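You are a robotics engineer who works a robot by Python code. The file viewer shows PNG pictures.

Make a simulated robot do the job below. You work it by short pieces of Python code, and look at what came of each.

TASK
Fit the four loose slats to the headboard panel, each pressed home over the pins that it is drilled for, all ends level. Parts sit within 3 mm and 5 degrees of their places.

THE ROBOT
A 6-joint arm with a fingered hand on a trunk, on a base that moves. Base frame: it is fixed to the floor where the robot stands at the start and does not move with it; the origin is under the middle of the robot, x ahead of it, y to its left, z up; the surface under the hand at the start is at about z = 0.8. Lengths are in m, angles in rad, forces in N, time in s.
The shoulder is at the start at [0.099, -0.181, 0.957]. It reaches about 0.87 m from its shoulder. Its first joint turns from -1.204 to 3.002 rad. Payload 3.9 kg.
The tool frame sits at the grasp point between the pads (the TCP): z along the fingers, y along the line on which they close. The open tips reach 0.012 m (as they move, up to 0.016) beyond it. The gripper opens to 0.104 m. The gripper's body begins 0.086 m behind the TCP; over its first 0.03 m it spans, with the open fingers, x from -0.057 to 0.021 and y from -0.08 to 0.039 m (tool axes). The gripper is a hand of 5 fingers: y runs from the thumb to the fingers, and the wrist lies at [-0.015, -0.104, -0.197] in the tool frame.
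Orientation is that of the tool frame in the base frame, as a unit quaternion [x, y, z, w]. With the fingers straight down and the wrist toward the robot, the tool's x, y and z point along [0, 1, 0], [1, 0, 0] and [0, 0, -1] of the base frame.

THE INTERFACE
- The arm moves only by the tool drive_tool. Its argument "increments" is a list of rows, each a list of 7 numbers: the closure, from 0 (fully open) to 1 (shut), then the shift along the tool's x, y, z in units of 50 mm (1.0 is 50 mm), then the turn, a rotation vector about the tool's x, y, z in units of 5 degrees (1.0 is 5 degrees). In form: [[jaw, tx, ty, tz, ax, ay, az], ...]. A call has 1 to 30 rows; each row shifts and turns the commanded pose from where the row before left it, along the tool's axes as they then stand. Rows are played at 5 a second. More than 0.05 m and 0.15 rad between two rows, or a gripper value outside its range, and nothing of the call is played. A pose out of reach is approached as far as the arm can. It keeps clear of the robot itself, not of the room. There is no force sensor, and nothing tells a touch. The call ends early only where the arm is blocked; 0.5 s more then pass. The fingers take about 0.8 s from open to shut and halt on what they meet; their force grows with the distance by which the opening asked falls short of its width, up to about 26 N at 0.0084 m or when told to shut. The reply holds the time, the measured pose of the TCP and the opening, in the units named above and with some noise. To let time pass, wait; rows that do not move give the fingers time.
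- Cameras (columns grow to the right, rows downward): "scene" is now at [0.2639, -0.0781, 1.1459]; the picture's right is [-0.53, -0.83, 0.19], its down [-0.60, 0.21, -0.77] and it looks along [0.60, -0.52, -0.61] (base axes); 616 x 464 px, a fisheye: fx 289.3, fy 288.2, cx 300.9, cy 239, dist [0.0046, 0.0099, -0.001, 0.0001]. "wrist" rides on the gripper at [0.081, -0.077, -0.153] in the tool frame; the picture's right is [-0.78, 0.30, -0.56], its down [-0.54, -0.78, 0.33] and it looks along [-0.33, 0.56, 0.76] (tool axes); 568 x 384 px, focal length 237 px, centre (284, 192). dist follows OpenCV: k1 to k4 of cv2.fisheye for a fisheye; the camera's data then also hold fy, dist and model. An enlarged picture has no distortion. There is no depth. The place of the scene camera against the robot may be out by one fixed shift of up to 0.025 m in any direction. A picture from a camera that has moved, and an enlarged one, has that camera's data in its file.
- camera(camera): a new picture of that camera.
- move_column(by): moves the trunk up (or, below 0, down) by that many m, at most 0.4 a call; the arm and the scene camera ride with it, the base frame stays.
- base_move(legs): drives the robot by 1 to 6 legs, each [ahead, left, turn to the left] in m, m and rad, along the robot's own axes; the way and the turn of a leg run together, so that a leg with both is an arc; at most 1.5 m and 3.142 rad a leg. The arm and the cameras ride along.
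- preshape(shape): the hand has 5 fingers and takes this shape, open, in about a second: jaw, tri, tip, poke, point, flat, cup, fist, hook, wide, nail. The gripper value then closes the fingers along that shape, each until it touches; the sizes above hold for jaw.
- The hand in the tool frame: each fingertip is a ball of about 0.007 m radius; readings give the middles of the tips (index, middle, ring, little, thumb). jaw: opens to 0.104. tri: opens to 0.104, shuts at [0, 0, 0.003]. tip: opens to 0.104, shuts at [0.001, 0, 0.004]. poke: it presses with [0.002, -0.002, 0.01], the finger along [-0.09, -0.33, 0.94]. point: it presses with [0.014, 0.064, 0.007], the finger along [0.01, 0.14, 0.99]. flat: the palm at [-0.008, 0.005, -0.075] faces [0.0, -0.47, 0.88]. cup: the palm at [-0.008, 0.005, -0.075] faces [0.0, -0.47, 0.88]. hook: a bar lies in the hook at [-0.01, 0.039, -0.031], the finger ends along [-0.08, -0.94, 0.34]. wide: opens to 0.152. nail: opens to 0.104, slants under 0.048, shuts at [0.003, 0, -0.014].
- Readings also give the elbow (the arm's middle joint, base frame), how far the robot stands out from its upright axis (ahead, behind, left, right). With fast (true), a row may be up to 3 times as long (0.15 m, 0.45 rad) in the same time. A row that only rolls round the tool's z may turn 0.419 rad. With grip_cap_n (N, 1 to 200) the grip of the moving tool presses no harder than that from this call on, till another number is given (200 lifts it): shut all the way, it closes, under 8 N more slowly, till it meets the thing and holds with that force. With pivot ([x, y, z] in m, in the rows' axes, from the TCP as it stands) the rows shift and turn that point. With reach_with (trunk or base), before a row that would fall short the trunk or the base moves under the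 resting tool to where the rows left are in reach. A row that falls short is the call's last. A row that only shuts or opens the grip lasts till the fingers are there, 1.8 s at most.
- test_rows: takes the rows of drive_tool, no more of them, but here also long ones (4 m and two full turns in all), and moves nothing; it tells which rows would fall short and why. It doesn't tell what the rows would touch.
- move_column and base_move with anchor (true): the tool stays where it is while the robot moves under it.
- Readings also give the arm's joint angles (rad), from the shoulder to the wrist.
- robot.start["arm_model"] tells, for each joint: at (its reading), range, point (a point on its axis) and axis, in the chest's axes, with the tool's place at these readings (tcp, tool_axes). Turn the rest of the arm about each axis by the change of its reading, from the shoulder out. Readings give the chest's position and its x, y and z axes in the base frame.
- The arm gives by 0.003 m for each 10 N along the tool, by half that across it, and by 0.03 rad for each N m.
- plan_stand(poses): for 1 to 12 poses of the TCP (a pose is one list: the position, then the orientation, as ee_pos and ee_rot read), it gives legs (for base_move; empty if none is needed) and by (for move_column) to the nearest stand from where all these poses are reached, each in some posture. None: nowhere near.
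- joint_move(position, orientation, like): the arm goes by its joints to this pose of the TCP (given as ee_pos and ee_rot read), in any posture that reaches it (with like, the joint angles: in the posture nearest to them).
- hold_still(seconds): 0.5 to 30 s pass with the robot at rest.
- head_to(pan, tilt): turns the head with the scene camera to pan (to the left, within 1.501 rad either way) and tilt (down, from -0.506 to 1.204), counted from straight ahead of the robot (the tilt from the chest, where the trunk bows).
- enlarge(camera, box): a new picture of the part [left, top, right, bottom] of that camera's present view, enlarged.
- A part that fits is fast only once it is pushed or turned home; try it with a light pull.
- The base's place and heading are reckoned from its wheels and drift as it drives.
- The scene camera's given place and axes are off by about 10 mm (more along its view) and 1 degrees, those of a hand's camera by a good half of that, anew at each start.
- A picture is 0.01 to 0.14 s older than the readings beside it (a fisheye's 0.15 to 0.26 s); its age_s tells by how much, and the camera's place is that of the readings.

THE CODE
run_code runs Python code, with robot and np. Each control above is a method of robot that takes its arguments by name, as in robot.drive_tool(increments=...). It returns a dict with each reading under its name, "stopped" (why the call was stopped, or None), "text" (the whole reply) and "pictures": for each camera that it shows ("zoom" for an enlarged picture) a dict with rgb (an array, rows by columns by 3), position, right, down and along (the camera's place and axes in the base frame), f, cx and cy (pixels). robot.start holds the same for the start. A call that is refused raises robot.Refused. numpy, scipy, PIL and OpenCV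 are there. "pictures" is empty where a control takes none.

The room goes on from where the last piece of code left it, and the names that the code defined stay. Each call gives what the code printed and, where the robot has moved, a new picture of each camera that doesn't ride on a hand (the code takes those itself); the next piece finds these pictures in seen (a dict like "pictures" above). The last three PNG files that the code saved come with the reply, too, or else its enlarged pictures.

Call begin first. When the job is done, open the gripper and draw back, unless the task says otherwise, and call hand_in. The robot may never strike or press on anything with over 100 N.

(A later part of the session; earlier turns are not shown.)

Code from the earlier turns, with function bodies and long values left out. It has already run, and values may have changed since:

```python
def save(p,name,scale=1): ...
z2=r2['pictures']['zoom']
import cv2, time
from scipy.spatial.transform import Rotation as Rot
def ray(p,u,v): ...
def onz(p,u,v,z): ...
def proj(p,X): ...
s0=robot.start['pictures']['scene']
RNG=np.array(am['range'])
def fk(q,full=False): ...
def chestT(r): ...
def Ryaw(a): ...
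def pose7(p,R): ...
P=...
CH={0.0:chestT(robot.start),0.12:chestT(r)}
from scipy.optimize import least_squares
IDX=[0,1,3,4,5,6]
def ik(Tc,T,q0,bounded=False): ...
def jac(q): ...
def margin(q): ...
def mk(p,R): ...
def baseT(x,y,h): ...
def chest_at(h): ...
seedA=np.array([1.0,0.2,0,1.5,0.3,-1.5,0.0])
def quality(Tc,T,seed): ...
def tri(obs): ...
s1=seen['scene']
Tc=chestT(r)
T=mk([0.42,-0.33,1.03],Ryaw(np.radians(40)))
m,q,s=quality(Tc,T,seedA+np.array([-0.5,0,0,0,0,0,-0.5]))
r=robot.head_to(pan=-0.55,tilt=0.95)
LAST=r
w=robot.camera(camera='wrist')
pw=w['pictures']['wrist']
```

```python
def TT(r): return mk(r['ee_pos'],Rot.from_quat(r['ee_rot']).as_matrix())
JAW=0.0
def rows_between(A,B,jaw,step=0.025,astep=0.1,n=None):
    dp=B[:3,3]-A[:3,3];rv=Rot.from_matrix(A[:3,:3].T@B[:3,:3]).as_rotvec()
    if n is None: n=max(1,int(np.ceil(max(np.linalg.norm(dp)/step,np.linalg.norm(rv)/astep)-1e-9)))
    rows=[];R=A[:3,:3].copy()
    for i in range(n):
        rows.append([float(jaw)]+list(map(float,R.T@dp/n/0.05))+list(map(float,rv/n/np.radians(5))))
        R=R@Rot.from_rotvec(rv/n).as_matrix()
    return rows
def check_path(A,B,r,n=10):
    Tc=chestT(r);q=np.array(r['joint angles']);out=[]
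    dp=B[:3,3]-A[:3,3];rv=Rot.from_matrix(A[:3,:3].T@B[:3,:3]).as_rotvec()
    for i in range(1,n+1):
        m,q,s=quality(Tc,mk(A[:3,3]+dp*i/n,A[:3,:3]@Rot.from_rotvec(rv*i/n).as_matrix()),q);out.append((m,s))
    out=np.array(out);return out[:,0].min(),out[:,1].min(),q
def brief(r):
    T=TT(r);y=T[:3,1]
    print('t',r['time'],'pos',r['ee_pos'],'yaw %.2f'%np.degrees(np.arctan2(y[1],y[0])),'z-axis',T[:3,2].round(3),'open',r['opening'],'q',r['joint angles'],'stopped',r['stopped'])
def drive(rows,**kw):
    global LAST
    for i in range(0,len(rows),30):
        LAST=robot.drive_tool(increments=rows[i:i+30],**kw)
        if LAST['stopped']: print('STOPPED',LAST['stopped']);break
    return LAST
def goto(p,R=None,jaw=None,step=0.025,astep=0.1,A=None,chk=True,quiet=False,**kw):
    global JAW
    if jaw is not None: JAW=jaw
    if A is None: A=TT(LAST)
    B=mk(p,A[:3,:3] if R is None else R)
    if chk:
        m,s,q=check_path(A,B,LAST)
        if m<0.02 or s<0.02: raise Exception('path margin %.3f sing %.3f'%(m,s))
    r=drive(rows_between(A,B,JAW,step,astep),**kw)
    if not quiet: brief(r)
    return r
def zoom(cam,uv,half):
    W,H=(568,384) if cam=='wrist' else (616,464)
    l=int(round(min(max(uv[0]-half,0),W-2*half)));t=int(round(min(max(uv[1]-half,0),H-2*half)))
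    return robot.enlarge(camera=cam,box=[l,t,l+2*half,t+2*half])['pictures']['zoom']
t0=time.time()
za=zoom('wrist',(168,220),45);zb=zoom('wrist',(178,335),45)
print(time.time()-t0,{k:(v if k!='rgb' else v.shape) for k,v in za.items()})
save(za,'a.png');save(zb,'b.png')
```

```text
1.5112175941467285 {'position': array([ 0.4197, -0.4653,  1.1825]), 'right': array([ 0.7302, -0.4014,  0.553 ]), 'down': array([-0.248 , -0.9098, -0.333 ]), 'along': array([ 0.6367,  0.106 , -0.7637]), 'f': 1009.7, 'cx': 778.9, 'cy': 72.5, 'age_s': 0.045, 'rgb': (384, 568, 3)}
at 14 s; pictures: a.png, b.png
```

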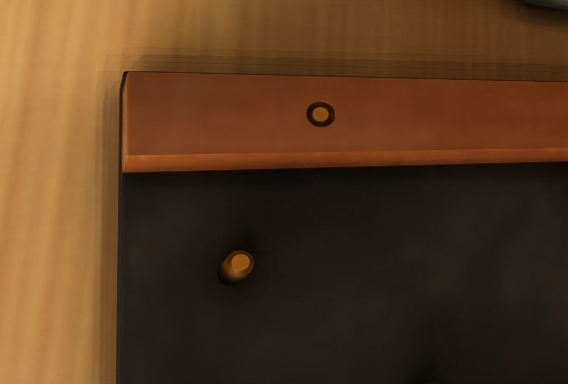

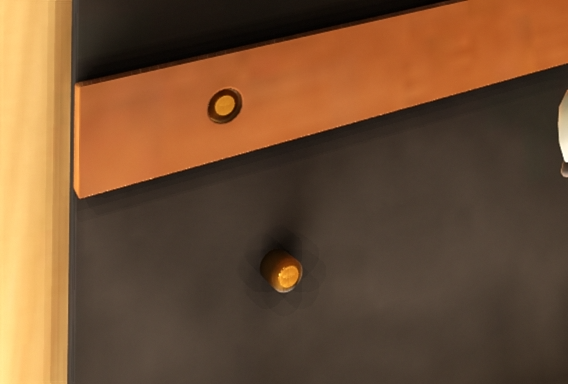

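```python
V0=pw
LAST=robot.hold_still(seconds=0.5)
r=goto([0.53,-0.66,1.02],Ryaw(np.radians(40)))
V1=robot.camera(camera='wrist')['pictures']['wrist'];save(V1,'a.png',2)
print(r['text'])
```

```text
Traceback (most recent call last):
  File "code13", line 3, in <module>
    r=goto([0.53,-0.66,1.02],Ryaw(np.radians(40)))
  File "code12", line 34, in goto
    if m<0.02 or s<0.02: raise Exception('path margin %.3f sing %.3f'%(m,s))
                         ^^^^^^^^^^^^^^^^^^^^^^^^^^^^^^^^^^^^^^^^^^^^^^^^^^^
Exception: path margin -9.000 sing 0.000
at 15 s; pictures: scene
```

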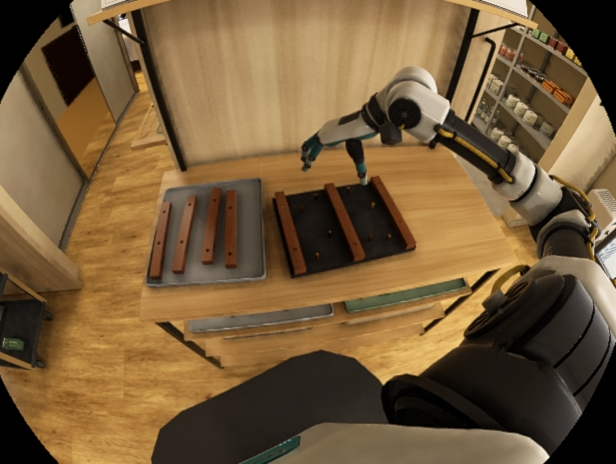

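```python
TH=np.radians(-17.5)
def UV(u,v,z): return np.array([u*np.cos(TH)-v*np.sin(TH),u*np.sin(TH)+v*np.cos(TH),z])
def toUV(p): return np.array([p[0]*np.cos(TH)+p[1]*np.sin(TH),-p[0]*np.sin(TH)+p[1]*np.cos(TH),p[2]])
for k in P: print(k,toUV(P[k]))
Tc=chestT(LAST)
for z in (0.86,0.95):
  for yaw in (90,45,0,-45,-90):
    print('z',z,'yaw',yaw,'v=0.1..-0.55')
    for u in (0.62,0.69,0.76):
        row=[]
        for v in (0.1,0,-0.1,-0.2,-0.3,-0.4,-0.48,-0.55):
            m,q,s=quality(Tc,mk(UV(u,v,z),Ryaw(TH+np.radians(yaw))),seedA+np.array([-0.5,0,0,0,0,0,-np.radians(yaw-20)*0.8]))
            j=np.argmin(np.minimum(q[IDX]-RNG[IDX,0],RNG[IDX,1]-q[IDX]))
            row.append('%5.2f/%.2f j%d'%(m,s,IDX[j]+1) if m>-9 else '     --      ')
        print('%.2f'%u,' '.join(row))
```

```text
s1 [0.752  0.1323 0.82  ]
s2 [0.755  0.0598 0.82  ]
s3 [ 0.7651 -0.0188  0.82  ]
s4 [ 0.7415 -0.0703  0.82  ]
p1 [ 0.6916 -0.2747  0.83  ]
p2 [ 0.6924 -0.3269  0.83  ]
p3 [ 0.6917 -0.4278  0.83  ]
p4 [ 0.6911 -0.4794  0.83  ]
z 0.86 yaw 90 v=0.1..-0.55
0.62 -0.05/0.12 j2  0.14/0.13 j2  0.18/0.12 j6  0.30/0.11 j6  0.53/0.08 j6  0.69/0.06 j6  0.66/0.05 j6  0.49/0.04 j6
0.69  0.08/0.09 j2  0.24/0.12 j2  0.26/0.13 j6  0.28/0.12 j6  0.35/0.09 j6  0.38/0.07 j6  0.32/0.05 j6      --      
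0.76      --        0.32/0.06 j2  0.39/0.08 j6  0.33/0.08 j6  0.31/0.07 j6  0.30/0.03 j6      --            --      
z 0.86 yaw 45 v=0.1..-0.55
0.62 -0.26/0.13 j2 -0.09/0.12 j2  0.21/0.11 j2  0.41/0.09 j4  0.41/0.07 j4      --            --            --      
0.69 -0.09/0.12 j2  0.07/0.14 j2  0.32/0.13 j2  0.57/0.12 j6  0.66/0.10 j4  0.77/0.07 j4  0.95/0.05 j4  1.06/0.05 j6
0.76  0.04/0.08 j2  0.18/0.12 j2  0.39/0.14 j2  0.63/0.13 j6  0.70/0.11 j6  0.80/0.09 j6  0.81/0.07 j6  0.73/0.04 j6
z 0.86 yaw 0 v=0.1..-0.55
0.62 -0.37/0.11 j2 -0.29/0.11 j2 -0.09/0.11 j2  0.26/0.11 j2  0.37/0.08 j4  0.40/0.03 j4      --            --      
0.69 -0.20/0.10 j2 -0.11/0.12 j2  0.08/0.13 j2  0.37/0.13 j2  0.59/0.11 j4  0.61/0.08 j4  0.71/0.04 j4      --      
0.76 -0.07/0.07 j2  0.03/0.11 j2  0.20/0.13 j2  0.43/0.14 j2  0.71/0.13 j6  0.84/0.11 j6  0.99/0.09 j4  1.11/0.07 j6
z 0.86 yaw -45 v=0.1..-0.55
0.62 -0.32/0.08 j2 -0.27/0.11 j2 -0.15/0.13 j2  0.08/0.13 j2  0.37/0.12 j6  0.38/0.08 j6  0.49/0.04 j4      --      
0.69 -0.18/0.04 j2 -0.12/0.10 j2  0.00/0.13 j2  0.21/0.14 j2  0.41/0.13 j6  0.44/0.11 j6  0.56/0.09 j6  0.75/0.06 j6
0.76      --       -0.00/0.07 j2  0.12/0.11 j2  0.29/0.13 j2  0.50/0.13 j6  0.54/0.12 j6  0.63/0.11 j6  0.75/0.09 j6
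z 0.86 yaw -90 v=0.1..-0.55
0.62      --       -0.17/0.08 j2 -0.06/0.11 j2  0.04/0.14 j6 -0.00/0.15 j6 -0.02/0.11 j6  0.03/0.09 j6  0.17/0.06 j6
0.69      --       -0.05/0.03 j2  0.06/0.09 j2  0.08/0.12 j6  0.07/0.13 j6  0.08/0.13 j6  0.14/0.11 j6  0.24/0.09 j6
0.76      --            --        0.15/0.02 j2  0.21/0.08 j6  0.20/0.10 j6  0.24/0.10 j6  0.32/0.09 j6  0.43/0.07 j6
z 0.95 yaw 90 v=0.1..-0.55
0.62 -0.11/0.12 j2  0.01/0.11 j6 -0.02/0.09 j6  0.19/0.09 j6  0.52/0.06 j4  0.72/0.02 j4      --        0.59/0.02 j5
0.69  0.05/0.10 j2  0.14/0.13 j6  0.07/0.13 j6  0.13/0.11 j6  0.26/0.09 j6  0.32/0.07 j6  0.26/0.05 j6  0.12/0.04 j6
0.76  0.16/0.04 j2  0.31/0.09 j2  0.19/0.10 j6  0.15/0.09 j6  0.16/0.08 j6  0.14/0.06 j6  0.15/0.01 j6      --      
z 0.95 yaw 45 v=0.1..-0.55
0.62 -0.35/0.11 j2 -0.17/0.10 j2  0.17/0.09 j2  0.24/0.07 j4      --            --            --            --      
0.69 -0.15/0.13 j2  0.03/0.13 j2  0.28/0.11 j6  0.34/0.09 j6  0.50/0.07 j4  0.62/0.01 j4      --            --      
0.76  0.00/0.10 j2  0.16/0.13 j2  0.39/0.14 j2  0.41/0.12 j6  0.53/0.10 j6  0.69/0.07 j6  0.73/0.06 j6  0.65/0.05 j6
z 0.95 yaw 0 v=0.1..-0.55
0.62 -0.49/0.10 j2 -0.41/0.10 j2 -0.18/0.10 j2  0.23/0.09 j2  0.18/0.05 j4      --            --            --      
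0.69 -0.28/0.11 j2 -0.18/0.13 j2  0.03/0.12 j2  0.34/0.11 j6  0.38/0.08 j6  0.43/0.02 j4      --            --      
0.76 -0.12/0.09 j2 -0.01/0.13 j2  0.17/0.14 j2  0.44/0.13 j6  0.46/0.11 j6  0.64/0.08 j6  0.82/0.06 j4  0.96/0.04 j4
z 0.95 yaw -45 v=0.1..-0.55
0.62 -0.40/0.08 j2 -0.37/0.10 j2 -0.23/0.11 j2  0.03/0.11 j2  0.11/0.10 j6  0.11/0.05 j6      --            --      
0.69 -0.24/0.07 j2 -0.18/0.11 j2 -0.04/0.13 j2  0.18/0.14 j2  0.17/0.12 j6  0.18/0.08 j6  0.38/0.04 j6      --      
0.76      --       -0.04/0.09 j2  0.09/0.12 j2  0.28/0.14 j2  0.28/0.14 j6  0.30/0.11 j6  0.40/0.09 j6  0.54/0.07 j6
z 0.95 yaw -90 v=0.1..-0.55
0.62 -0.27/0.03 j2 -0.22/0.09 j2 -0.10/0.12 j2 -0.12/0.14 j6 -0.20/0.13 j6 -0.26/0.09 j6 -0.21/0.05 j6  0.11/0.01 j6
0.69      --       -0.09/0.06 j2 -0.07/0.10 j6 -0.09/0.13 j6 -0.12/0.15 j6 -0.12/0.12 j6 -0.08/0.09 j6  0.03/0.07 j6
0.76      --            --        0.06/0.06 j6  0.02/0.10 j6  0.01/0.11 j6  0.04/0.11 j6  0.11/0.10 j6  0.20/0.08 j6
at 15 s; pictures: none, as the robot has not moved
```

```python
def Ry(deg): return Ryaw(TH+np.radians(deg))
r=goto(UV(0.69,-0.30,0.96),Ry(60))
r=goto(UV(0.69,-0.46,0.94),Ry(85))
V1=robot.camera(camera='wrist')['pictures']['wrist'];save(V1,'a.png',2)
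print(UV(0.69,-0.46,0.94),r['text'])
```

```text
t 16.3 pos [0.5657, -0.4914, 0.9622] yaw 42.46 z-axis [-0.002 -0.005 -1.   ] open 0.1038 q [0.218, 0.866, 0.0, 1.967, 1.208, -1.414, -0.372] stopped None
t 18.2 pos [0.5208, -0.6463, 0.9366] yaw 67.40 z-axis [ 0.004  0.007 -1.   ] open 0.1038 q [0.318, 1.079, 0.0, 1.389, 1.665, -1.595, -1.26] stopped None
[ 0.5197 -0.6462  0.94  ] time: 18.2
ee_pos: [0.5208, -0.6463, 0.9366]
ee_rot: [0.196, 0.981, 0.004, 0.001]
opening: 0.1038
shape: jaw
fingertips: [[0.0067, 0.058, 0.0033], [-0.0107, 0.0585, 0.004], [-0.0282, 0.059, -0.0001], [-0.0434, 0.0572, -0.0183], [0.0001, -0.0595, 0.0021]]
joint angles: [0.318, 1.079, 0.0, 1.389, 1.665, -1.595, -1.26]
elbow: [0.2026, -0.6221, 1.126]
joints allow a turn about the tool's z of: [0.524, -0.349]
trunk travel left (down, up): [-0.369, 0.088]
robot x, y, heading: [0.1096, -0.1527, 0.005]
stands out: [0.48, 0.303, 0.284, 0.654]
chest position: [0.0872, -0.1559, 1.2647]
chest axes: [[0.9997, 0.0057, -0.0224], [-0.0056, 1.0, 0.0045], [0.0225, -0.0044, 0.9997]]
head pan, tilt: [-0.55, 0.948]
at 18 s; pictures: scene, a.png
```

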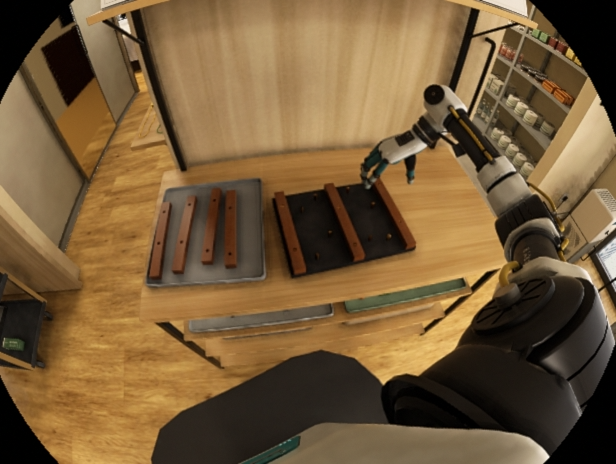

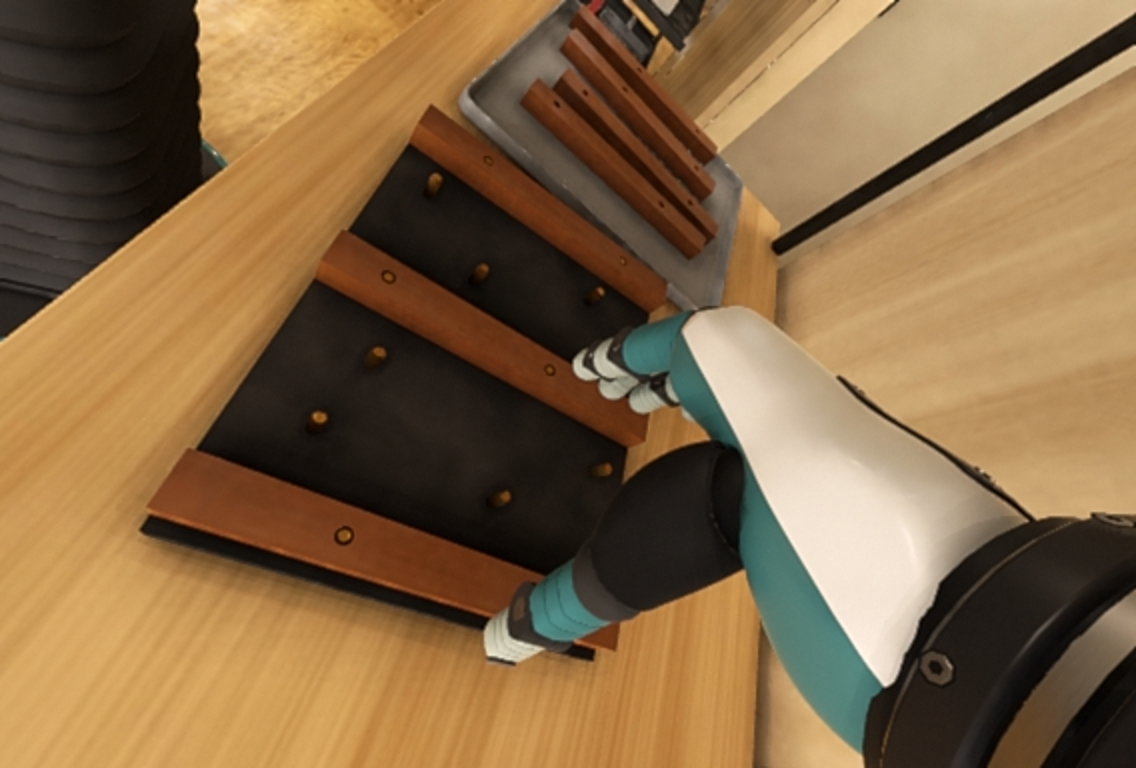

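```python
o0={'f1n':(265,302),'f1f':(392,303),'f2n':(246,472),'f2f':(378,439),'p1n':(237,355),'p1f':(384,344),'p2n':(305,401),'p3n':(268,532),'p3f':(385,551),'s4n':(287,180),'s4f':(399,212)}
o1={'f1n':(488,160),'f1f':(623,262),'f2n':(388,277),'f2f':(549,370),'p1n':(437,177),'p1f':(600,289),'p2n':(484,267),'p3n':(379,352),'p3f':(606,467),'s4n':(532,98),'s4f':(662,204)}
X={}
for k in o0:
    X[k]=tri([(V0,np.array(o0[k])/1.5),(V1,np.array(o1[k])/2)])
    print(k,X[k],toUV(X[k]),proj(V0,X[k])*1.5-o0[k],proj(V1,X[k])*2-o1[k])
```

```text
f1n [ 0.5225 -0.3793  0.8314] [ 0.6124 -0.2046  0.8314] [ 1.9008 -0.3823] [-2.1933 -0.8287]
f1f [ 0.6587 -0.4205  0.8286] [ 0.7547 -0.2029  0.8286] [ 1.443 -0.229] [-1.9011 -0.4102]
f2n [ 0.4614 -0.5123  0.8308] [ 0.5942 -0.3499  0.8308] [ 2.5173 -1.0766] [-3.318  -1.0372]
f2f [ 0.5772 -0.5475  0.8296] [ 0.7151 -0.3486  0.8296] [ 1.6467 -0.3879] [-2.35  -0.543]
p1n [ 0.4843 -0.4192  0.832 ] [ 0.588  -0.2541  0.832 ] [ 2.1732 -0.5788] [-2.5374 -0.9992]
p1f [ 0.6267 -0.462   0.8308] [ 0.7366 -0.2522  0.8308] [ 2.3945 -0.405 ] [-3.1962 -0.7404]
p2n [ 0.5237 -0.4811  0.8315] [ 0.6441 -0.3013  0.8315] [ 1.6311 -0.4718] [-2.1363 -0.6323]
p3n [ 0.4622 -0.5627  0.8296] [ 0.61   -0.3977  0.8296] [ 2.987  -1.5133] [-4.2639 -1.0661]
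p3f [ 0.5428 -0.6232  0.8946] [ 0.7051 -0.4312  0.8946] [33.5229  0.5448] [-48.1627 -22.3422]
s4n [ 0.5885 -0.2381  0.8101] [ 0.6329 -0.0501  0.8101] [-9.3082  1.7438] [10.4077  2.2073]
s4f [ 0.7399 -0.299   0.814 ] [ 0.7956 -0.0627  0.814 ] [ 1.0955 -0.1742] [-1.384  -0.2634]
at 18 s; pictures: none, as the robot has not moved
```

```python
from scipy.ndimage import map_coordinates, gaussian_filter
X['p4f']=tri([(V0,np.array((385,551))/1.5),(V1,np.array((503,494))/2)])
X['p3f']=onz(V1,303,233.5,0.83);X['p4n']=onz(V1,160,208.5,0.83);X['f3n']=onz(V1,172,268,0.83);X['p2f']=onz(V0,418/1.5,383/1.5,0.83)
X['f3f']=onz(z2,349,222,0.83)
for k,uv in {'s1n':(335,77),'s1f':(401,108),'s2n':(332,112),'s2f':(412,150),'s3n':(303,149),'s3f':(418,190),'s4n':(287,180),'s4f':(399,212)}.items():
    X[k]=onz(V0,uv[0]/1.5,uv[1]/1.5,0.82)
for k in sorted(X): print(k,toUV(X[k]))
def rectify(p,C,half=0.012,res=0.0001,ex=None,ey=None):
    g=np.arange(-half,half+res/2,res)
    ex=np.array([1,0,0.]) if ex is None else ex; ey=np.array([0,1,0.]) if ey is None else ey
    W=C+g[None,:,None]*ex-g[:,None,None]*ey
    uv=proj(p,W).astype(np.float32)
    return cv2.remap(p['rgb'],uv[...,0]-0.5,uv[...,1]-0.5,cv2.INTER_CUBIC,borderMode=cv2.BORDER_CONSTANT),W
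def tile(ims,labels=None,n=6):
    h,w=ims[0].shape[:2];m=int(np.ceil(len(ims)/n));out=np.zeros((m*h,min(n,len(ims))*w,3),np.uint8)
    for i,im in enumerate(ims):
        im=np.ascontiguousarray(im)
        if labels: cv2.putText(im,labels[i],(3,16),cv2.FONT_HERSHEY_SIMPLEX,0.5,(255,255,255),1)
        out[i//n*h:(i//n+1)*h,i%n*w:(i%n+1)*w]=im
    return out
ims=[];lab=[];ZZ={}
for k in ['f1n','f1f','f2n','f2f','f3n','p1n','p1f','p2n','p3n','p3f','p4n','p4f']:
    uv=proj(V1,X[k]);z=zoom('wrist',uv,32);ZZ[k]=z
    ims.append(rectify(z,X[k])[0]);lab.append(k)
print({k:(v if k!='rgb' else v.shape) for k,v in z.items()},uv)
save(tile(ims,lab,4),'a.png')
```

```text
f1f [ 0.7547 -0.2029  0.8286]
f1n [ 0.6124 -0.2046  0.8314]
f2f [ 0.7151 -0.3486  0.8296]
f2n [ 0.5942 -0.3499  0.8308]
f3f [ 0.8029 -0.5446  0.83  ]
f3n [ 0.6386 -0.4944  0.83  ]
p1f [ 0.7366 -0.2522  0.8308]
p1n [ 0.588  -0.2541  0.832 ]
p2f [ 0.7711 -0.2996  0.83  ]
p2n [ 0.6441 -0.3013  0.8315]
p3f [ 0.7805 -0.3961  0.83  ]
p3n [ 0.61   -0.3977  0.8296]
p4f [ 0.709  -0.4445  0.8305]
p4n [ 0.6026 -0.4455  0.83  ]
s1f [0.8256 0.1297 0.82  ]
s1n [0.7163 0.1408 0.82  ]
s2f [0.8323 0.0501 0.82  ]
s2n [0.7059 0.0732 0.82  ]
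s3f [ 0.8298 -0.0228  0.82  ]
s3n [ 0.6622 -0.002   0.82  ]
s4f [ 0.7896 -0.0674  0.82  ]
s4n [ 0.6408 -0.0523  0.82  ]
{'position': array([ 0.416 , -0.6885,  1.0886]), 'right': array([ 0.8291, -0.0297,  0.5583]), 'down': array([ 0.1956, -0.9201, -0.3394]), 'along': array([ 0.5237,  0.3906, -0.757 ]), 'f': 1419.8, 'cx': 488.0, 'cy': -138.0, 'age_s': 0.032, 'rgb': (384, 568, 3)} [249.8127 246.6513]
at 18 s; pictures: a.png
```

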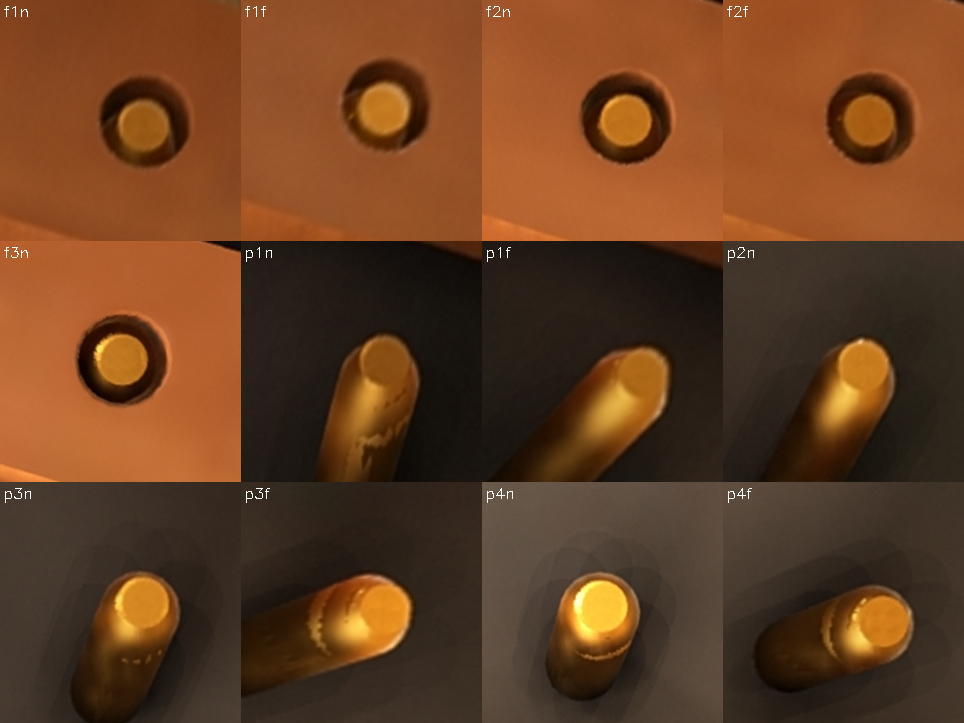

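```python
def find_circle(p,C,kind,search=0.005,ex=None,ey=None,rad=None):
    res=0.0001;rad=rad or (0.0045 if kind=='hole' else 0.0025)
    half=search+0.007
    im,W=rectify(p,C,half,res,ex,ey)
    f=im.astype(float)
    L=np.log(f[...,0]*0.6+f[...,1]*0.4+12)
    gx=gaussian_filter(L,1.5,order=(0,1));gy=gaussian_filter(L,1.5,order=(1,0))
    n=im.shape[0];c=n//2;S=int(search/res)
    ang=np.linspace(0,2*np.pi,72,endpoint=False);R=rad/res
    score=np.zeros((2*S+1,2*S+1))
    for a in ang:
        dx=int(round(R*np.cos(a)));dy=int(round(R*np.sin(a)))
        sl=(slice(c+dy-S,c+dy+S+1),slice(c+dx-S,c+dx+S+1))
        g=gx[sl]*np.cos(a)+gy[sl]*np.sin(a);t=-gx[sl]*np.sin(a)+gy[sl]*np.cos(a)
        g=g if kind=='hole' else np.maximum(-g,0.7*g)
        score+=np.sqrt(np.maximum(g-np.abs(t),0))
    score=gaussian_filter(score,1.0)/72
    iy,ix=np.unravel_index(score.argmax(),score.shape)
    ox=oy=0
    if 0<ix<2*S and 0<iy<2*S:
        a,b,d=score[iy,ix-1:ix+2];ox=0.5*(a-d)/(a-2*b+d)
        a,b,d=score[iy-1:iy+2,ix];oy=0.5*(a-d)/(a-2*b+d)
    px=c-S+ix+ox;py=c-S+iy+oy
    ex=np.array([1,0,0.]) if ex is None else ex; ey=np.array([0,1,0.]) if ey is None else ey
    Cw=C+(px-c)*res*ex-(py-c)*res*ey
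    vis=im.copy();cv2.circle(vis,(int(px*16),int(py*16)),int(R*16),(0,255,0),1,cv2.LINE_AA,4)
    return Cw,score.max(),cv2.resize(vis,(160,160),interpolation=cv2.INTER_AREA)
ims=[];lab=[]
for k,z in ZZ.items():
    Cw,s,v=find_circle(z,X[k],'pin' if k[0]=='p' else 'hole');ims.append(v);lab.append('%s %.2f'%(k,s))
save(tile(ims,lab,6),'a.png')
```

```text
at 18 s; pictures: a.png
```

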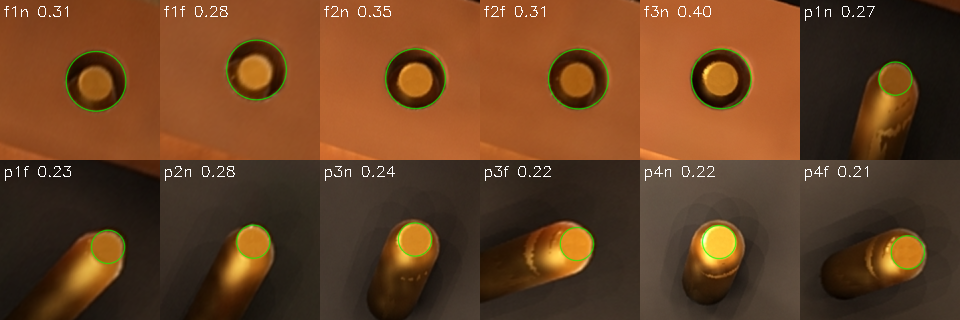

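```python
HANDPOLY=np.array([(283,180),(295,168),(345,150),(375,150),(420,186),(568,262),(568,384),(430,384),(385,345),(368,288),(320,308),(258,335),(240,330),(240,312),(265,288),(305,240),(340,222),(315,210),(300,202)],np.float32)
def camT(p):
    R=np.stack([p['right'],p['down'],p['along']],1);u,s,vt=np.linalg.svd(R);return mk(p['position'],u@vt)
MC=np.eye(4)   # mount correction (camera frame), found by calibration
def fix(p,M=None):
    T=camT(p)@(MC if M is None else M);q=dict(p);q['position']=T[:3,3];q['right'],q['down'],q['along']=T[:3,0],T[:3,1],T[:3,2];return q
VIEWS=[]
def survey(keys,search=0.007,maxd=0.45,store=True):
    global LAST
    LAST=robot.hold_still(seconds=0.6)
    p0=robot.camera(camera='wrist')['pictures']['wrist'];p=fix(p0)
    obs={};ims=[];lab=[]
    for k in keys:
        d=X[k]-p['position']
        if d@p['along']<0.05 or np.linalg.norm(d)>maxd: continue
        uv=proj(p,X[k])
        if not(8<uv[0]<560 and 8<uv[1]<376) or cv2.pointPolygonTest(HANDPOLY,(float(uv[0]),float(uv[1])),True)>-3: continue
        z=fix(zoom('wrist',uv,32))
        Cw,s,v=find_circle(z,X[k],'pin' if k[0]=='p' else 'hole',search)
        c=np.linalg.inv(camT(z))@np.r_[Cw,1]
        obs[k]=(c[:2]/c[2],s);ims.append(v);lab.append('%d %s %.2f'%(len(VIEWS),k,s))
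    V={'cam':camT(p0),'tcp':TT(LAST),'obs':obs,'pic':p0,'ims':ims,'lab':lab,'q':LAST['joint angles'],'chest':chestT(LAST)}
    if store: VIEWS.append(V)
    return V
PK=[k for k in X if k[0] in 'pf']
t0=time.time()
V=survey(PK);brief(LAST)
for u,v,z,yaw in [(0.69,-0.52,0.92,90),(0.76,-0.50,0.94,45),(0.76,-0.42,0.94,0)]:
    goto(UV(u,v,z),Ry(yaw));print(UV(u,v,z));V=survey(PK);brief(LAST)
print(time.time()-t0)
save(tile(sum([V['ims'] for V in VIEWS],[]),sum([V['lab'] for V in VIEWS],[]),8),'a.png')
```

```text
t 18.8 pos [0.5209, -0.6461, 0.937] yaw 67.27 z-axis [-0.001  0.006 -1.   ] open 0.1038 q [0.319, 1.077, 0.0, 1.391, 1.662, -1.597, -1.257] stopped None
t 20.1 pos [0.5028, -0.7051, 0.9195] yaw 72.75 z-axis [ 0.006  0.001 -1.   ] open 0.1038 q [0.485, 1.021, 0.0, 1.073, 1.539, -1.775, -1.566] stopped None
[ 0.5017 -0.7034  0.92  ]
t 20.7 pos [0.5029, -0.7052, 0.9195] yaw 72.75 z-axis [ 0.006 -0.001 -1.   ] open 0.1038 q [0.485, 1.021, 0.0, 1.073, 1.539, -1.775, -1.566] stopped None
t 22.8 pos [0.5728, -0.7062, 0.9419] yaw 27.58 z-axis [-0.002  0.004 -1.   ] open 0.1038 q [0.33, 1.072, 0.0, 1.339, 1.429, -1.262, -0.707] stopped None
[ 0.5745 -0.7054  0.94  ]
t 23.4 pos [0.5731, -0.7062, 0.9419] yaw 27.58 z-axis [-0.001  0.003 -1.   ] open 0.1038 q [0.332, 1.072, 0.0, 1.339, 1.428, -1.264, -0.709] stopped None
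t 26.2 pos [0.599, -0.6298, 0.9371] yaw -17.66 z-axis [-0.003  0.    -1.   ] open 0.1038 q [0.199, 0.817, 0.0, 1.77, 0.567, -1.304, 0.459] stopped None
[ 0.5985 -0.6291  0.94  ]
t 26.8 pos [0.5991, -0.6297, 0.9373] yaw -17.66 z-axis [-0.003  0.    -1.   ] open 0.1038 q [0.199, 0.817, 0.0, 1.772, 0.567, -1.304, 0.459] stopped None
38.19520568847656
at 27 s; pictures: scene, a.png
```

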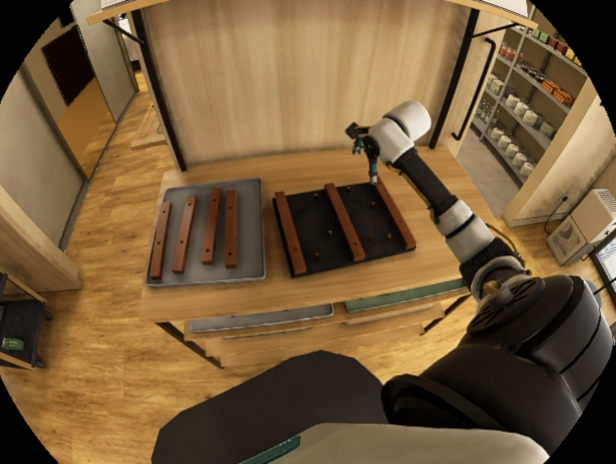

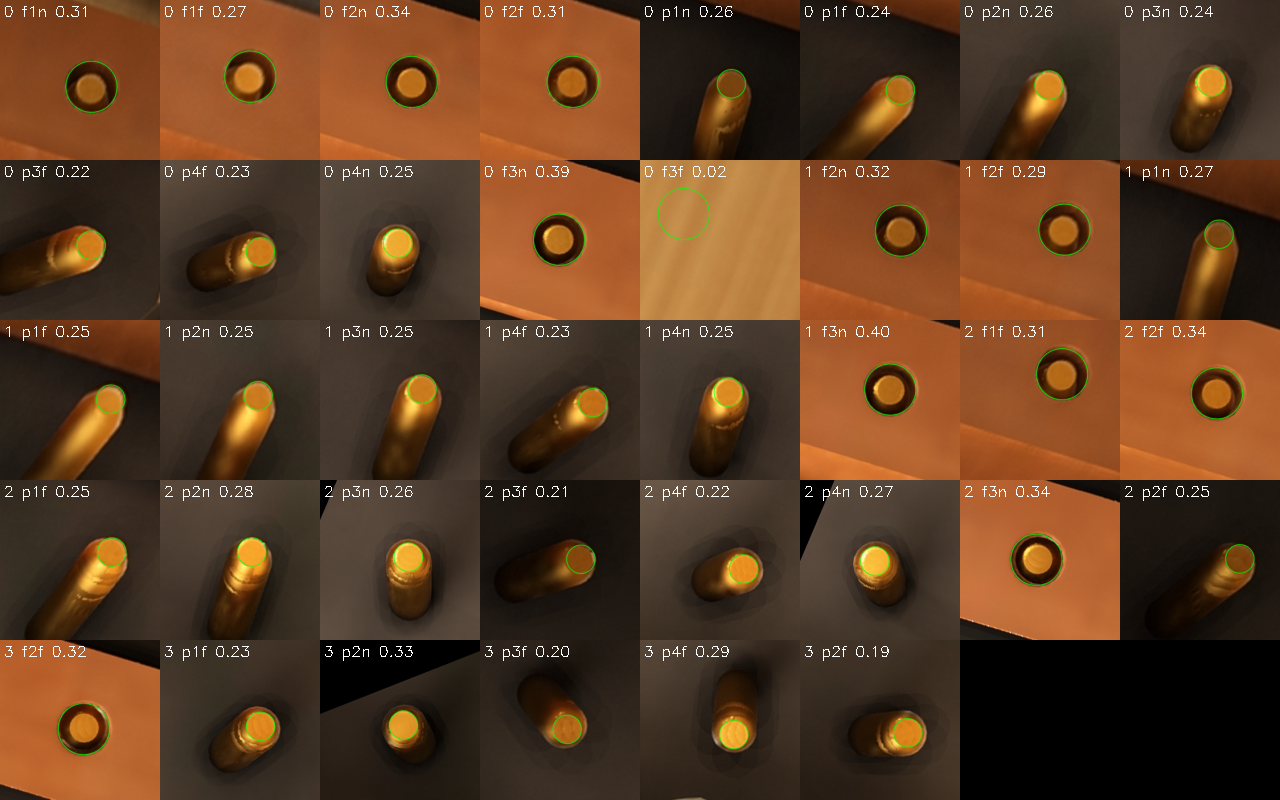

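```python
X['f3f']=UV(0.782,-0.494,0.83)
n0=len(VIEWS)
def tilt(R,ax,ay): return R@Rot.from_rotvec(np.radians([ax,ay,0])).as_matrix()
for u,v,z,R in [(0.76,-0.33,0.93,Ry(-45)),(0.76,-0.33,0.91,Ry(-85)),(0.70,-0.42,0.90,Ry(-70)),(0.72,-0.30,0.95,Ry(0)),(0.72,-0.33,0.95,tilt(Ry(50),15,0)),(0.70,-0.33,0.90,Ry(90)),(0.76,-0.36,0.93,tilt(Ry(90),0,-12))]:
    try:
        goto(UV(u,v,z),R,quiet=True);V=survey(PK);brief(LAST)
    except Exception as e: print(u,v,z,e)
save(tile(sum([V['ims'] for V in VIEWS[n0:]],[]),sum([V['lab'] for V in VIEWS[n0:]],[]),9),'a.png')
```

```text
t 30.0 pos [0.6254, -0.5439, 0.9308] yaw -62.34 z-axis [-0.002 -0.    -1.   ] open 0.1038 q [0.473, 0.211, 0.0, 1.595, -0.361, -1.693, 0.923] stopped None
t 32.6 pos [0.625, -0.5421, 0.9092] yaw -102.63 z-axis [-0.    -0.002 -1.   ] open 0.1038 q [0.656, 0.124, 0.0, 1.208, -0.578, -1.894, 1.545] stopped None
t 34.7 pos [0.541, -0.6104, 0.9002] yaw -87.71 z-axis [-0.     0.002 -1.   ] open 0.1038 q [0.304, 0.391, 0.0, 1.665, -0.279, -1.866, 1.346] stopped None
t 38.3 pos [0.5976, -0.5022, 0.9494] yaw -17.25 z-axis [-0.002 -0.004 -1.   ] open 0.1038 q [0.278, 0.398, 0.0, 1.979, 0.183, -1.614, 0.393] stopped None
t 41.3 pos [0.5875, -0.5306, 0.9507] yaw 32.51 z-axis [-0.218 -0.134 -0.967] open 0.1038 q [0.469, 0.611, 0.0, 1.728, 0.833, -1.791, -0.386] stopped None
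t 44.0 pos [0.5694, -0.527, 0.8996] yaw 72.39 z-axis [ 0.001 -0.006 -1.   ] open 0.1038 q [0.403, 0.73, 0.0, 1.541, 1.333, -1.689, -1.131] stopped None
t 45.7 pos [0.6169, -0.5713, 0.9301] yaw 72.41 z-axis [ 0.195 -0.064 -0.979] open 0.1038 q [0.503, 0.766, 0.0, 1.44, 1.307, -1.595, -1.304] stopped None
at 46 s; pictures: scene, a.png
```

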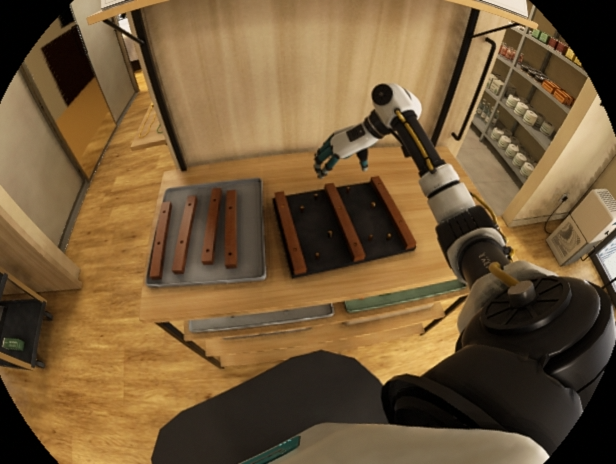

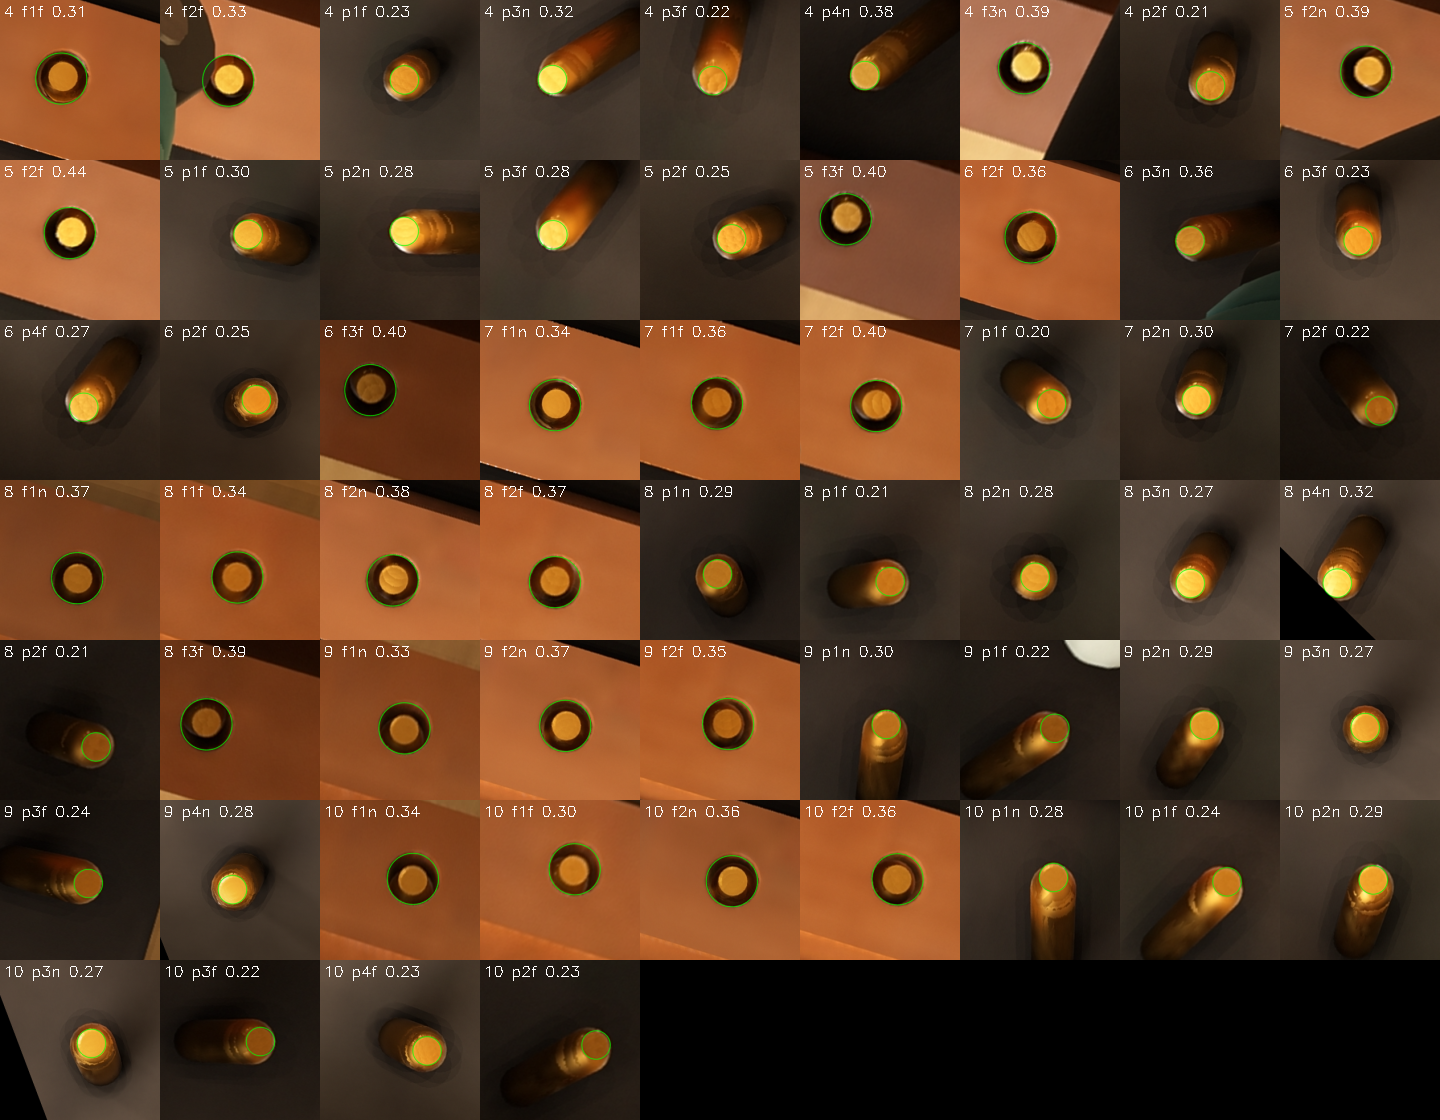

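```python
def se3(x): return mk(x[:3],Rot.from_rotvec(x[3:6]).as_matrix())
def bundle(views,keys,sp=0.0003,sr=0.0008,M0=None,fixM=False):
    n=len(views);m=len(keys)
    def unpack(x): return (M0 if fixM else se3(x[:6])),x[6:6+3*m].reshape(m,3),x[6+3*m:].reshape(n,6)
    def res(x,split=False):
        M,Pp,D=unpack(x);out=[];tags=[]
        for i,V in enumerate(views):
            Ti=np.linalg.inv(V['cam']@M@se3(D[i]))
            for k,(xy,s) in V['obs'].items():
                if k not in keys or s<0.15: continue
                c=Ti[:3,:3]@Pp[keys.index(k)]+Ti[:3,3]
                out.append((c[:2]/c[2]-xy)*c[2]/0.0001);tags.append((i,k))
        if split: return np.array(out),tags
        return np.r_[np.concatenate(out),(D[:,:3]/sp).ravel(),(D[:,3:]/sr).ravel(),x[:3]/0.01,x[3:6]/0.02]
    x0=np.r_[np.zeros(6),np.array([X[k] for k in keys]).ravel(),np.zeros(6*n)]
    S=least_squares(res,x0,loss='soft_l1',f_scale=2,x_scale=0.001)
    return unpack(S.x),res(S.x,True),S
(M,Pp,D),(rs,tags),S=bundle(VIEWS,PK)
print('mount',S.x[:6]);print('rms mm',rs.std()*0.1,np.abs(rs).max()*0.1)
print(D*1000)
cov=np.linalg.inv(S.jac.T@S.jac);print('sd',np.sqrt(np.diag(cov))[:9])
for k,p in sorted(zip(PK,Pp)): print(k,toUV(p))
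for V in VIEWS:
    Tm=np.linalg.inv(V['tcp'])@V['cam'];print(Tm[:3,3],Rot.from_matrix(Tm[:3,:3]).as_rotvec())
```

```text
mount [ 0.0007 -0.0038 -0.0056  0.0003  0.0072 -0.0113]
rms mm 0.04363952015547876 0.1427171516245752
[[ 0.3973 -0.0775  0.102   0.7024  0.2003 -1.0808]
 [-0.4564  0.4754 -0.2167 -0.833  -0.4638  0.5662]
 [-0.4101  0.1037  0.3398 -0.2236 -0.1547  0.3466]
 [-0.4333  0.1727 -0.6672  0.1215 -1.2084 -0.9385]
 [ 0.0494 -0.2338 -0.088   0.7231 -0.1953 -0.2175]
 [ 0.3547 -0.0807 -0.1812  1.3364  0.0044 -0.8519]
 [-0.1794 -0.0982  0.495  -0.3825  0.2029  0.9221]
 [ 0.1076  0.2924  0.6575 -0.8144  0.4213 -0.0683]
 [-0.5501 -0.8425 -0.0054  0.9224 -0.5468 -0.5398]
 [ 0.5694  0.0276 -0.1353 -0.3222  1.0459  0.6162]
 [ 0.6059  0.0258 -0.1866 -1.0425  0.6453  1.2583]]
sd [0.0009 0.0005 0.0012 0.001  0.0008 0.0014 0.0004 0.0004 0.0015]
f1f [ 0.7523 -0.2037  0.839 ]
f1n [ 0.6122 -0.2063  0.8388]
f2f [ 0.7152 -0.3485  0.8391]
f2n [ 0.595  -0.3509  0.839 ]
f3f [ 0.778  -0.4915  0.839 ]
f3n [ 0.6379 -0.4941  0.8393]
p1f [ 0.7384 -0.2518  0.8387]
p1n [ 0.5882 -0.2546  0.8384]
p2f [ 0.7743 -0.2992  0.8388]
p2n [ 0.6442 -0.3017  0.8387]
p3f [ 0.7812 -0.3951  0.8392]
p3n [ 0.611  -0.3985  0.8389]
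p4f [ 0.7121 -0.4445  0.8391]
p4n [ 0.602  -0.4467  0.839 ]
[ 0.0815 -0.0779 -0.1519] [-0.6759  0.6688  2.5058]
[ 0.0819 -0.0767 -0.153 ] [-0.6714  0.6722  2.5069]
[ 0.081  -0.0762 -0.1527] [-0.671   0.6713  2.5065]
[ 0.0816 -0.0753 -0.1532] [-0.6734  0.6717  2.5092]
[ 0.0816 -0.0767 -0.152 ] [-0.6749  0.6733  2.5085]
[ 0.0822 -0.0769 -0.1525] [-0.6758  0.6748  2.5079]
[ 0.0816 -0.0758 -0.1528] [-0.6747  0.6741  2.5066]
[ 0.082  -0.0766 -0.1527] [-0.6778  0.6694  2.5075]
[ 0.0791 -0.0778 -0.1516] [-0.675   0.6739  2.5083]
[ 0.0828 -0.0774 -0.1515] [-0.671   0.6726  2.5066]
[ 0.0828 -0.0781 -0.1514] [-0.6749  0.6751  2.5044]
at 46 s; pictures: none, as the robot has not moved
```

```python
MC=M
for k,p in zip(PK,Pp): X[k]=p
dirs=[(X[a+'f']-X[a+'n'])[:2] for a in ['p1','p2','p3','p4','f1','f2','f3']]
d=np.sum(dirs,0);PA=np.arctan2(d[1],d[0]);print('panel heading',np.degrees(PA))
TH=PA
PM={k:toUV(X[k])-np.array([toUV(X['f2n'])[0],toUV(X['f2n'])[1],0]) for k in PK}   # panel model, origin f2n
for k in sorted(PM): print(k,PM[k]*1000)
EU=UV(1,0,0);EV=UV(0,1,0)
def grid(im,half,res,step=0.005):
    im=np.ascontiguousarray(im);n=im.shape[0];c=n//2
    for i in range(-int(half/step),int(half/step)+1):
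        x=int(round(c+i*step/res));l=10 if i%2==0 else 5
        cv2.line(im,(x,n-l),(x,n),(255,255,255),1);cv2.line(im,(0,x),(l,x),(255,255,255),1)
    cv2.drawMarker(im,(c,c),(0,255,255),cv2.MARKER_CROSS,10,1)
    return im
def look(C,half=0.025,res=0.000125,cam='wrist',p=None,ex=None,ey=None,fx=None):
    fx=fx or (fix if cam=='wrist' else (lambda a:a))
    if p is None: p=fx(robot.camera(camera=cam)['pictures'][cam])
    ex=EU if ex is None else ex;ey=EV if ey is None else ey
    cs=proj(p,np.array([C+a*half*ex+b*half*ey for a in(-1,1) for b in(-1,1)]))
    c=(cs.max(0)+cs.min(0))/2;h=int(min(190,max(32,(cs.max(0)-cs.min(0)).max()/2)))
    z=fx(zoom(cam,c,h))
    return grid(rectify(z,C,half,res,ex,ey)[0],half,res)
goto(UV(0.70,-0.40,0.95),Ry(80));V=survey(PK)
pw=fix(V['pic'])
o=toUV(X['f2n'])
ims=[look(UV(o[0]+du,o[1]+dv,0.839),p=pw) for du,dv in [(-0.03,0.144),(-0.03,0),(0.21,0.144),(0.21,0)]]
save(tile(ims,['f1 near','f2 near','f1 far','f2 far'],2),'a.png');save(pw,'b.png',1.5)
```

```text
panel heading -16.387008334043106
f1f [160.1192 144.0877 839.0311]
f1n [ 20.0114 144.2323 838.7674]
f2f [120.1752   0.0628 839.1241]
f2n [  0.       0.     839.0317]
f3f [ 180.2319 -144.0788  838.9902]
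f3n [  40.0889 -144.0445  839.303 ]
p1f [145.2526  96.3388 838.7097]
p1n [ -4.9631  96.4007 838.4366]
p2f [180.3079  48.2603 838.8228]
p2n [ 50.118   48.2513 838.7461]
p3f [185.2868 -47.7841 839.15  ]
p3n [ 15.1094 -47.9096 838.9439]
p4f [115.2343 -95.8972 839.108 ]
p4n [  5.1169 -95.9406 839.0261]
t 46.9 pos [0.5558, -0.5806, 0.9495] yaw 64.12 z-axis [ 0.002 -0.002 -1.   ] open 0.1038 q [0.367, 0.955, 0.0, 1.564, 1.52, -1.588, -1.014] stopped None
at 47 s; pictures: scene, a.png, b.png
```

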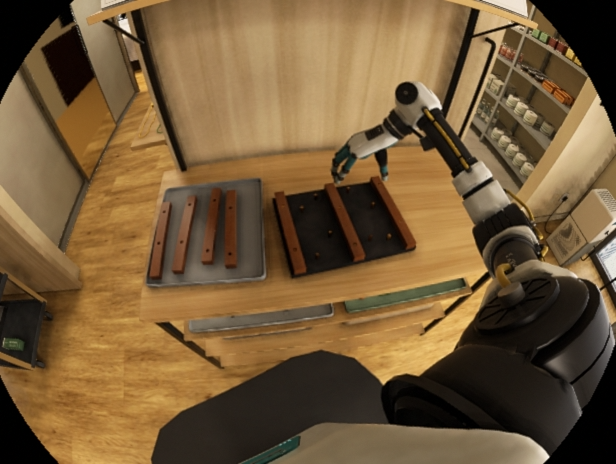

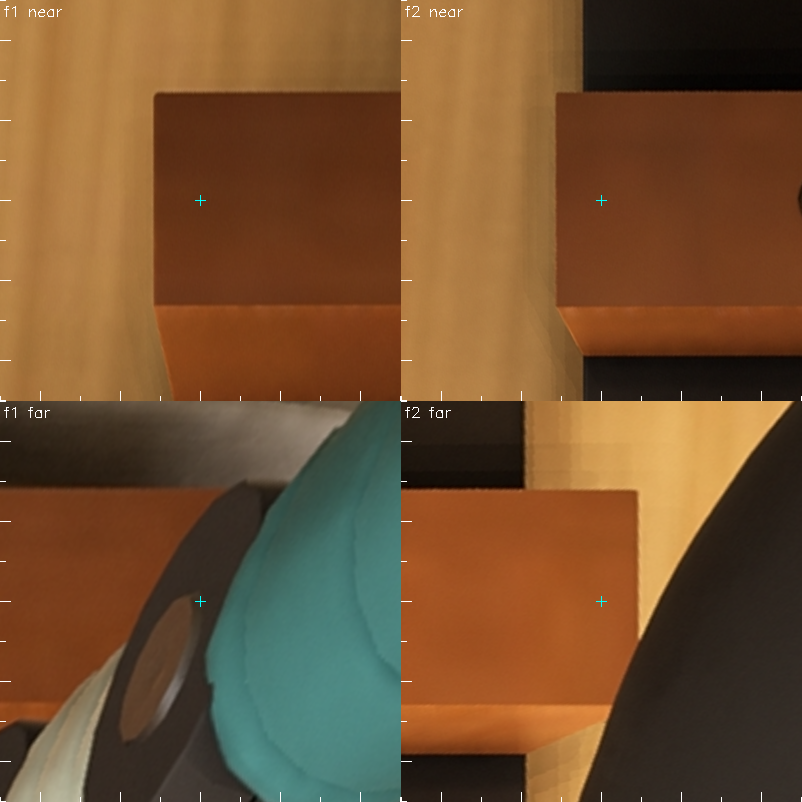

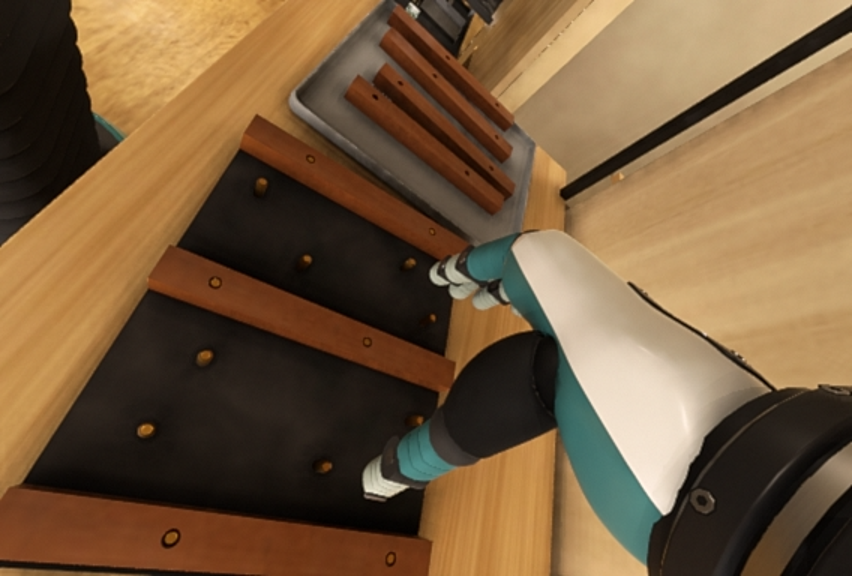

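```python
SK=[k for k in X if k[0]=='s']
for k,uv in {'s1n':(335,77),'s1f':(401,108),'s2n':(332,112),'s2f':(412,150),'s3n':(303,149),'s3f':(418,190),'s4n':(287,180),'s4f':(399,212)}.items():
    X[k]=onz(fix(V0),uv[0]/1.5,uv[1]/1.5,0.826)
n0=len(VIEWS)
for u,v,z,R in [(0.72,-0.17,0.95,Ry(70)),(0.74,-0.03,0.95,Ry(85)),(0.74,0.05,0.93,Ry(80)),(0.76,-0.08,0.94,Ry(30))]:
    try:
        goto(UV(u,v,z),R,quiet=True);V=survey(SK+['f1n','f1f','p1n','p1f']);brief(LAST)
    except Exception as e: print(u,v,z,e)
save(tile(sum([V['ims'] for V in VIEWS[n0:]],[]),sum([V['lab'] for V in VIEWS[n0:]],[]),8),'a.png');save(VIEWS[n0+1]['pic'],'b.png',1.5)
```

```text
t 50.7 pos [0.6471, -0.369, 0.9517] yaw 53.38 z-axis [-0.003  0.003 -1.   ] open 0.1038 q [0.565, 0.243, 0.0, 1.703, 0.763, -1.77, -0.667] stopped None
t 53.2 pos [0.6995, -0.2354, 0.9509] yaw 68.44 z-axis [ 0.008  0.    -1.   ] open 0.1038 q [0.787, -0.101, 0.0, 1.346, 0.511, -1.773, -0.939] stopped None
t 55.2 pos [0.7238, -0.1613, 0.9297] yaw 63.65 z-axis [-0.003  0.003 -1.   ] open 0.1038 q [0.846, -0.246, 0.0, 1.124, 0.349, -1.569, -0.883] stopped None
t 58.0 pos [0.7071, -0.2919, 0.9407] yaw 13.65 z-axis [ 0.004  0.002 -1.   ] open 0.1038 q [0.602, -0.168, 0.0, 1.555, -0.03, -1.496, -0.195] stopped None
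at 58 s; pictures: scene, a.png, b.png
```

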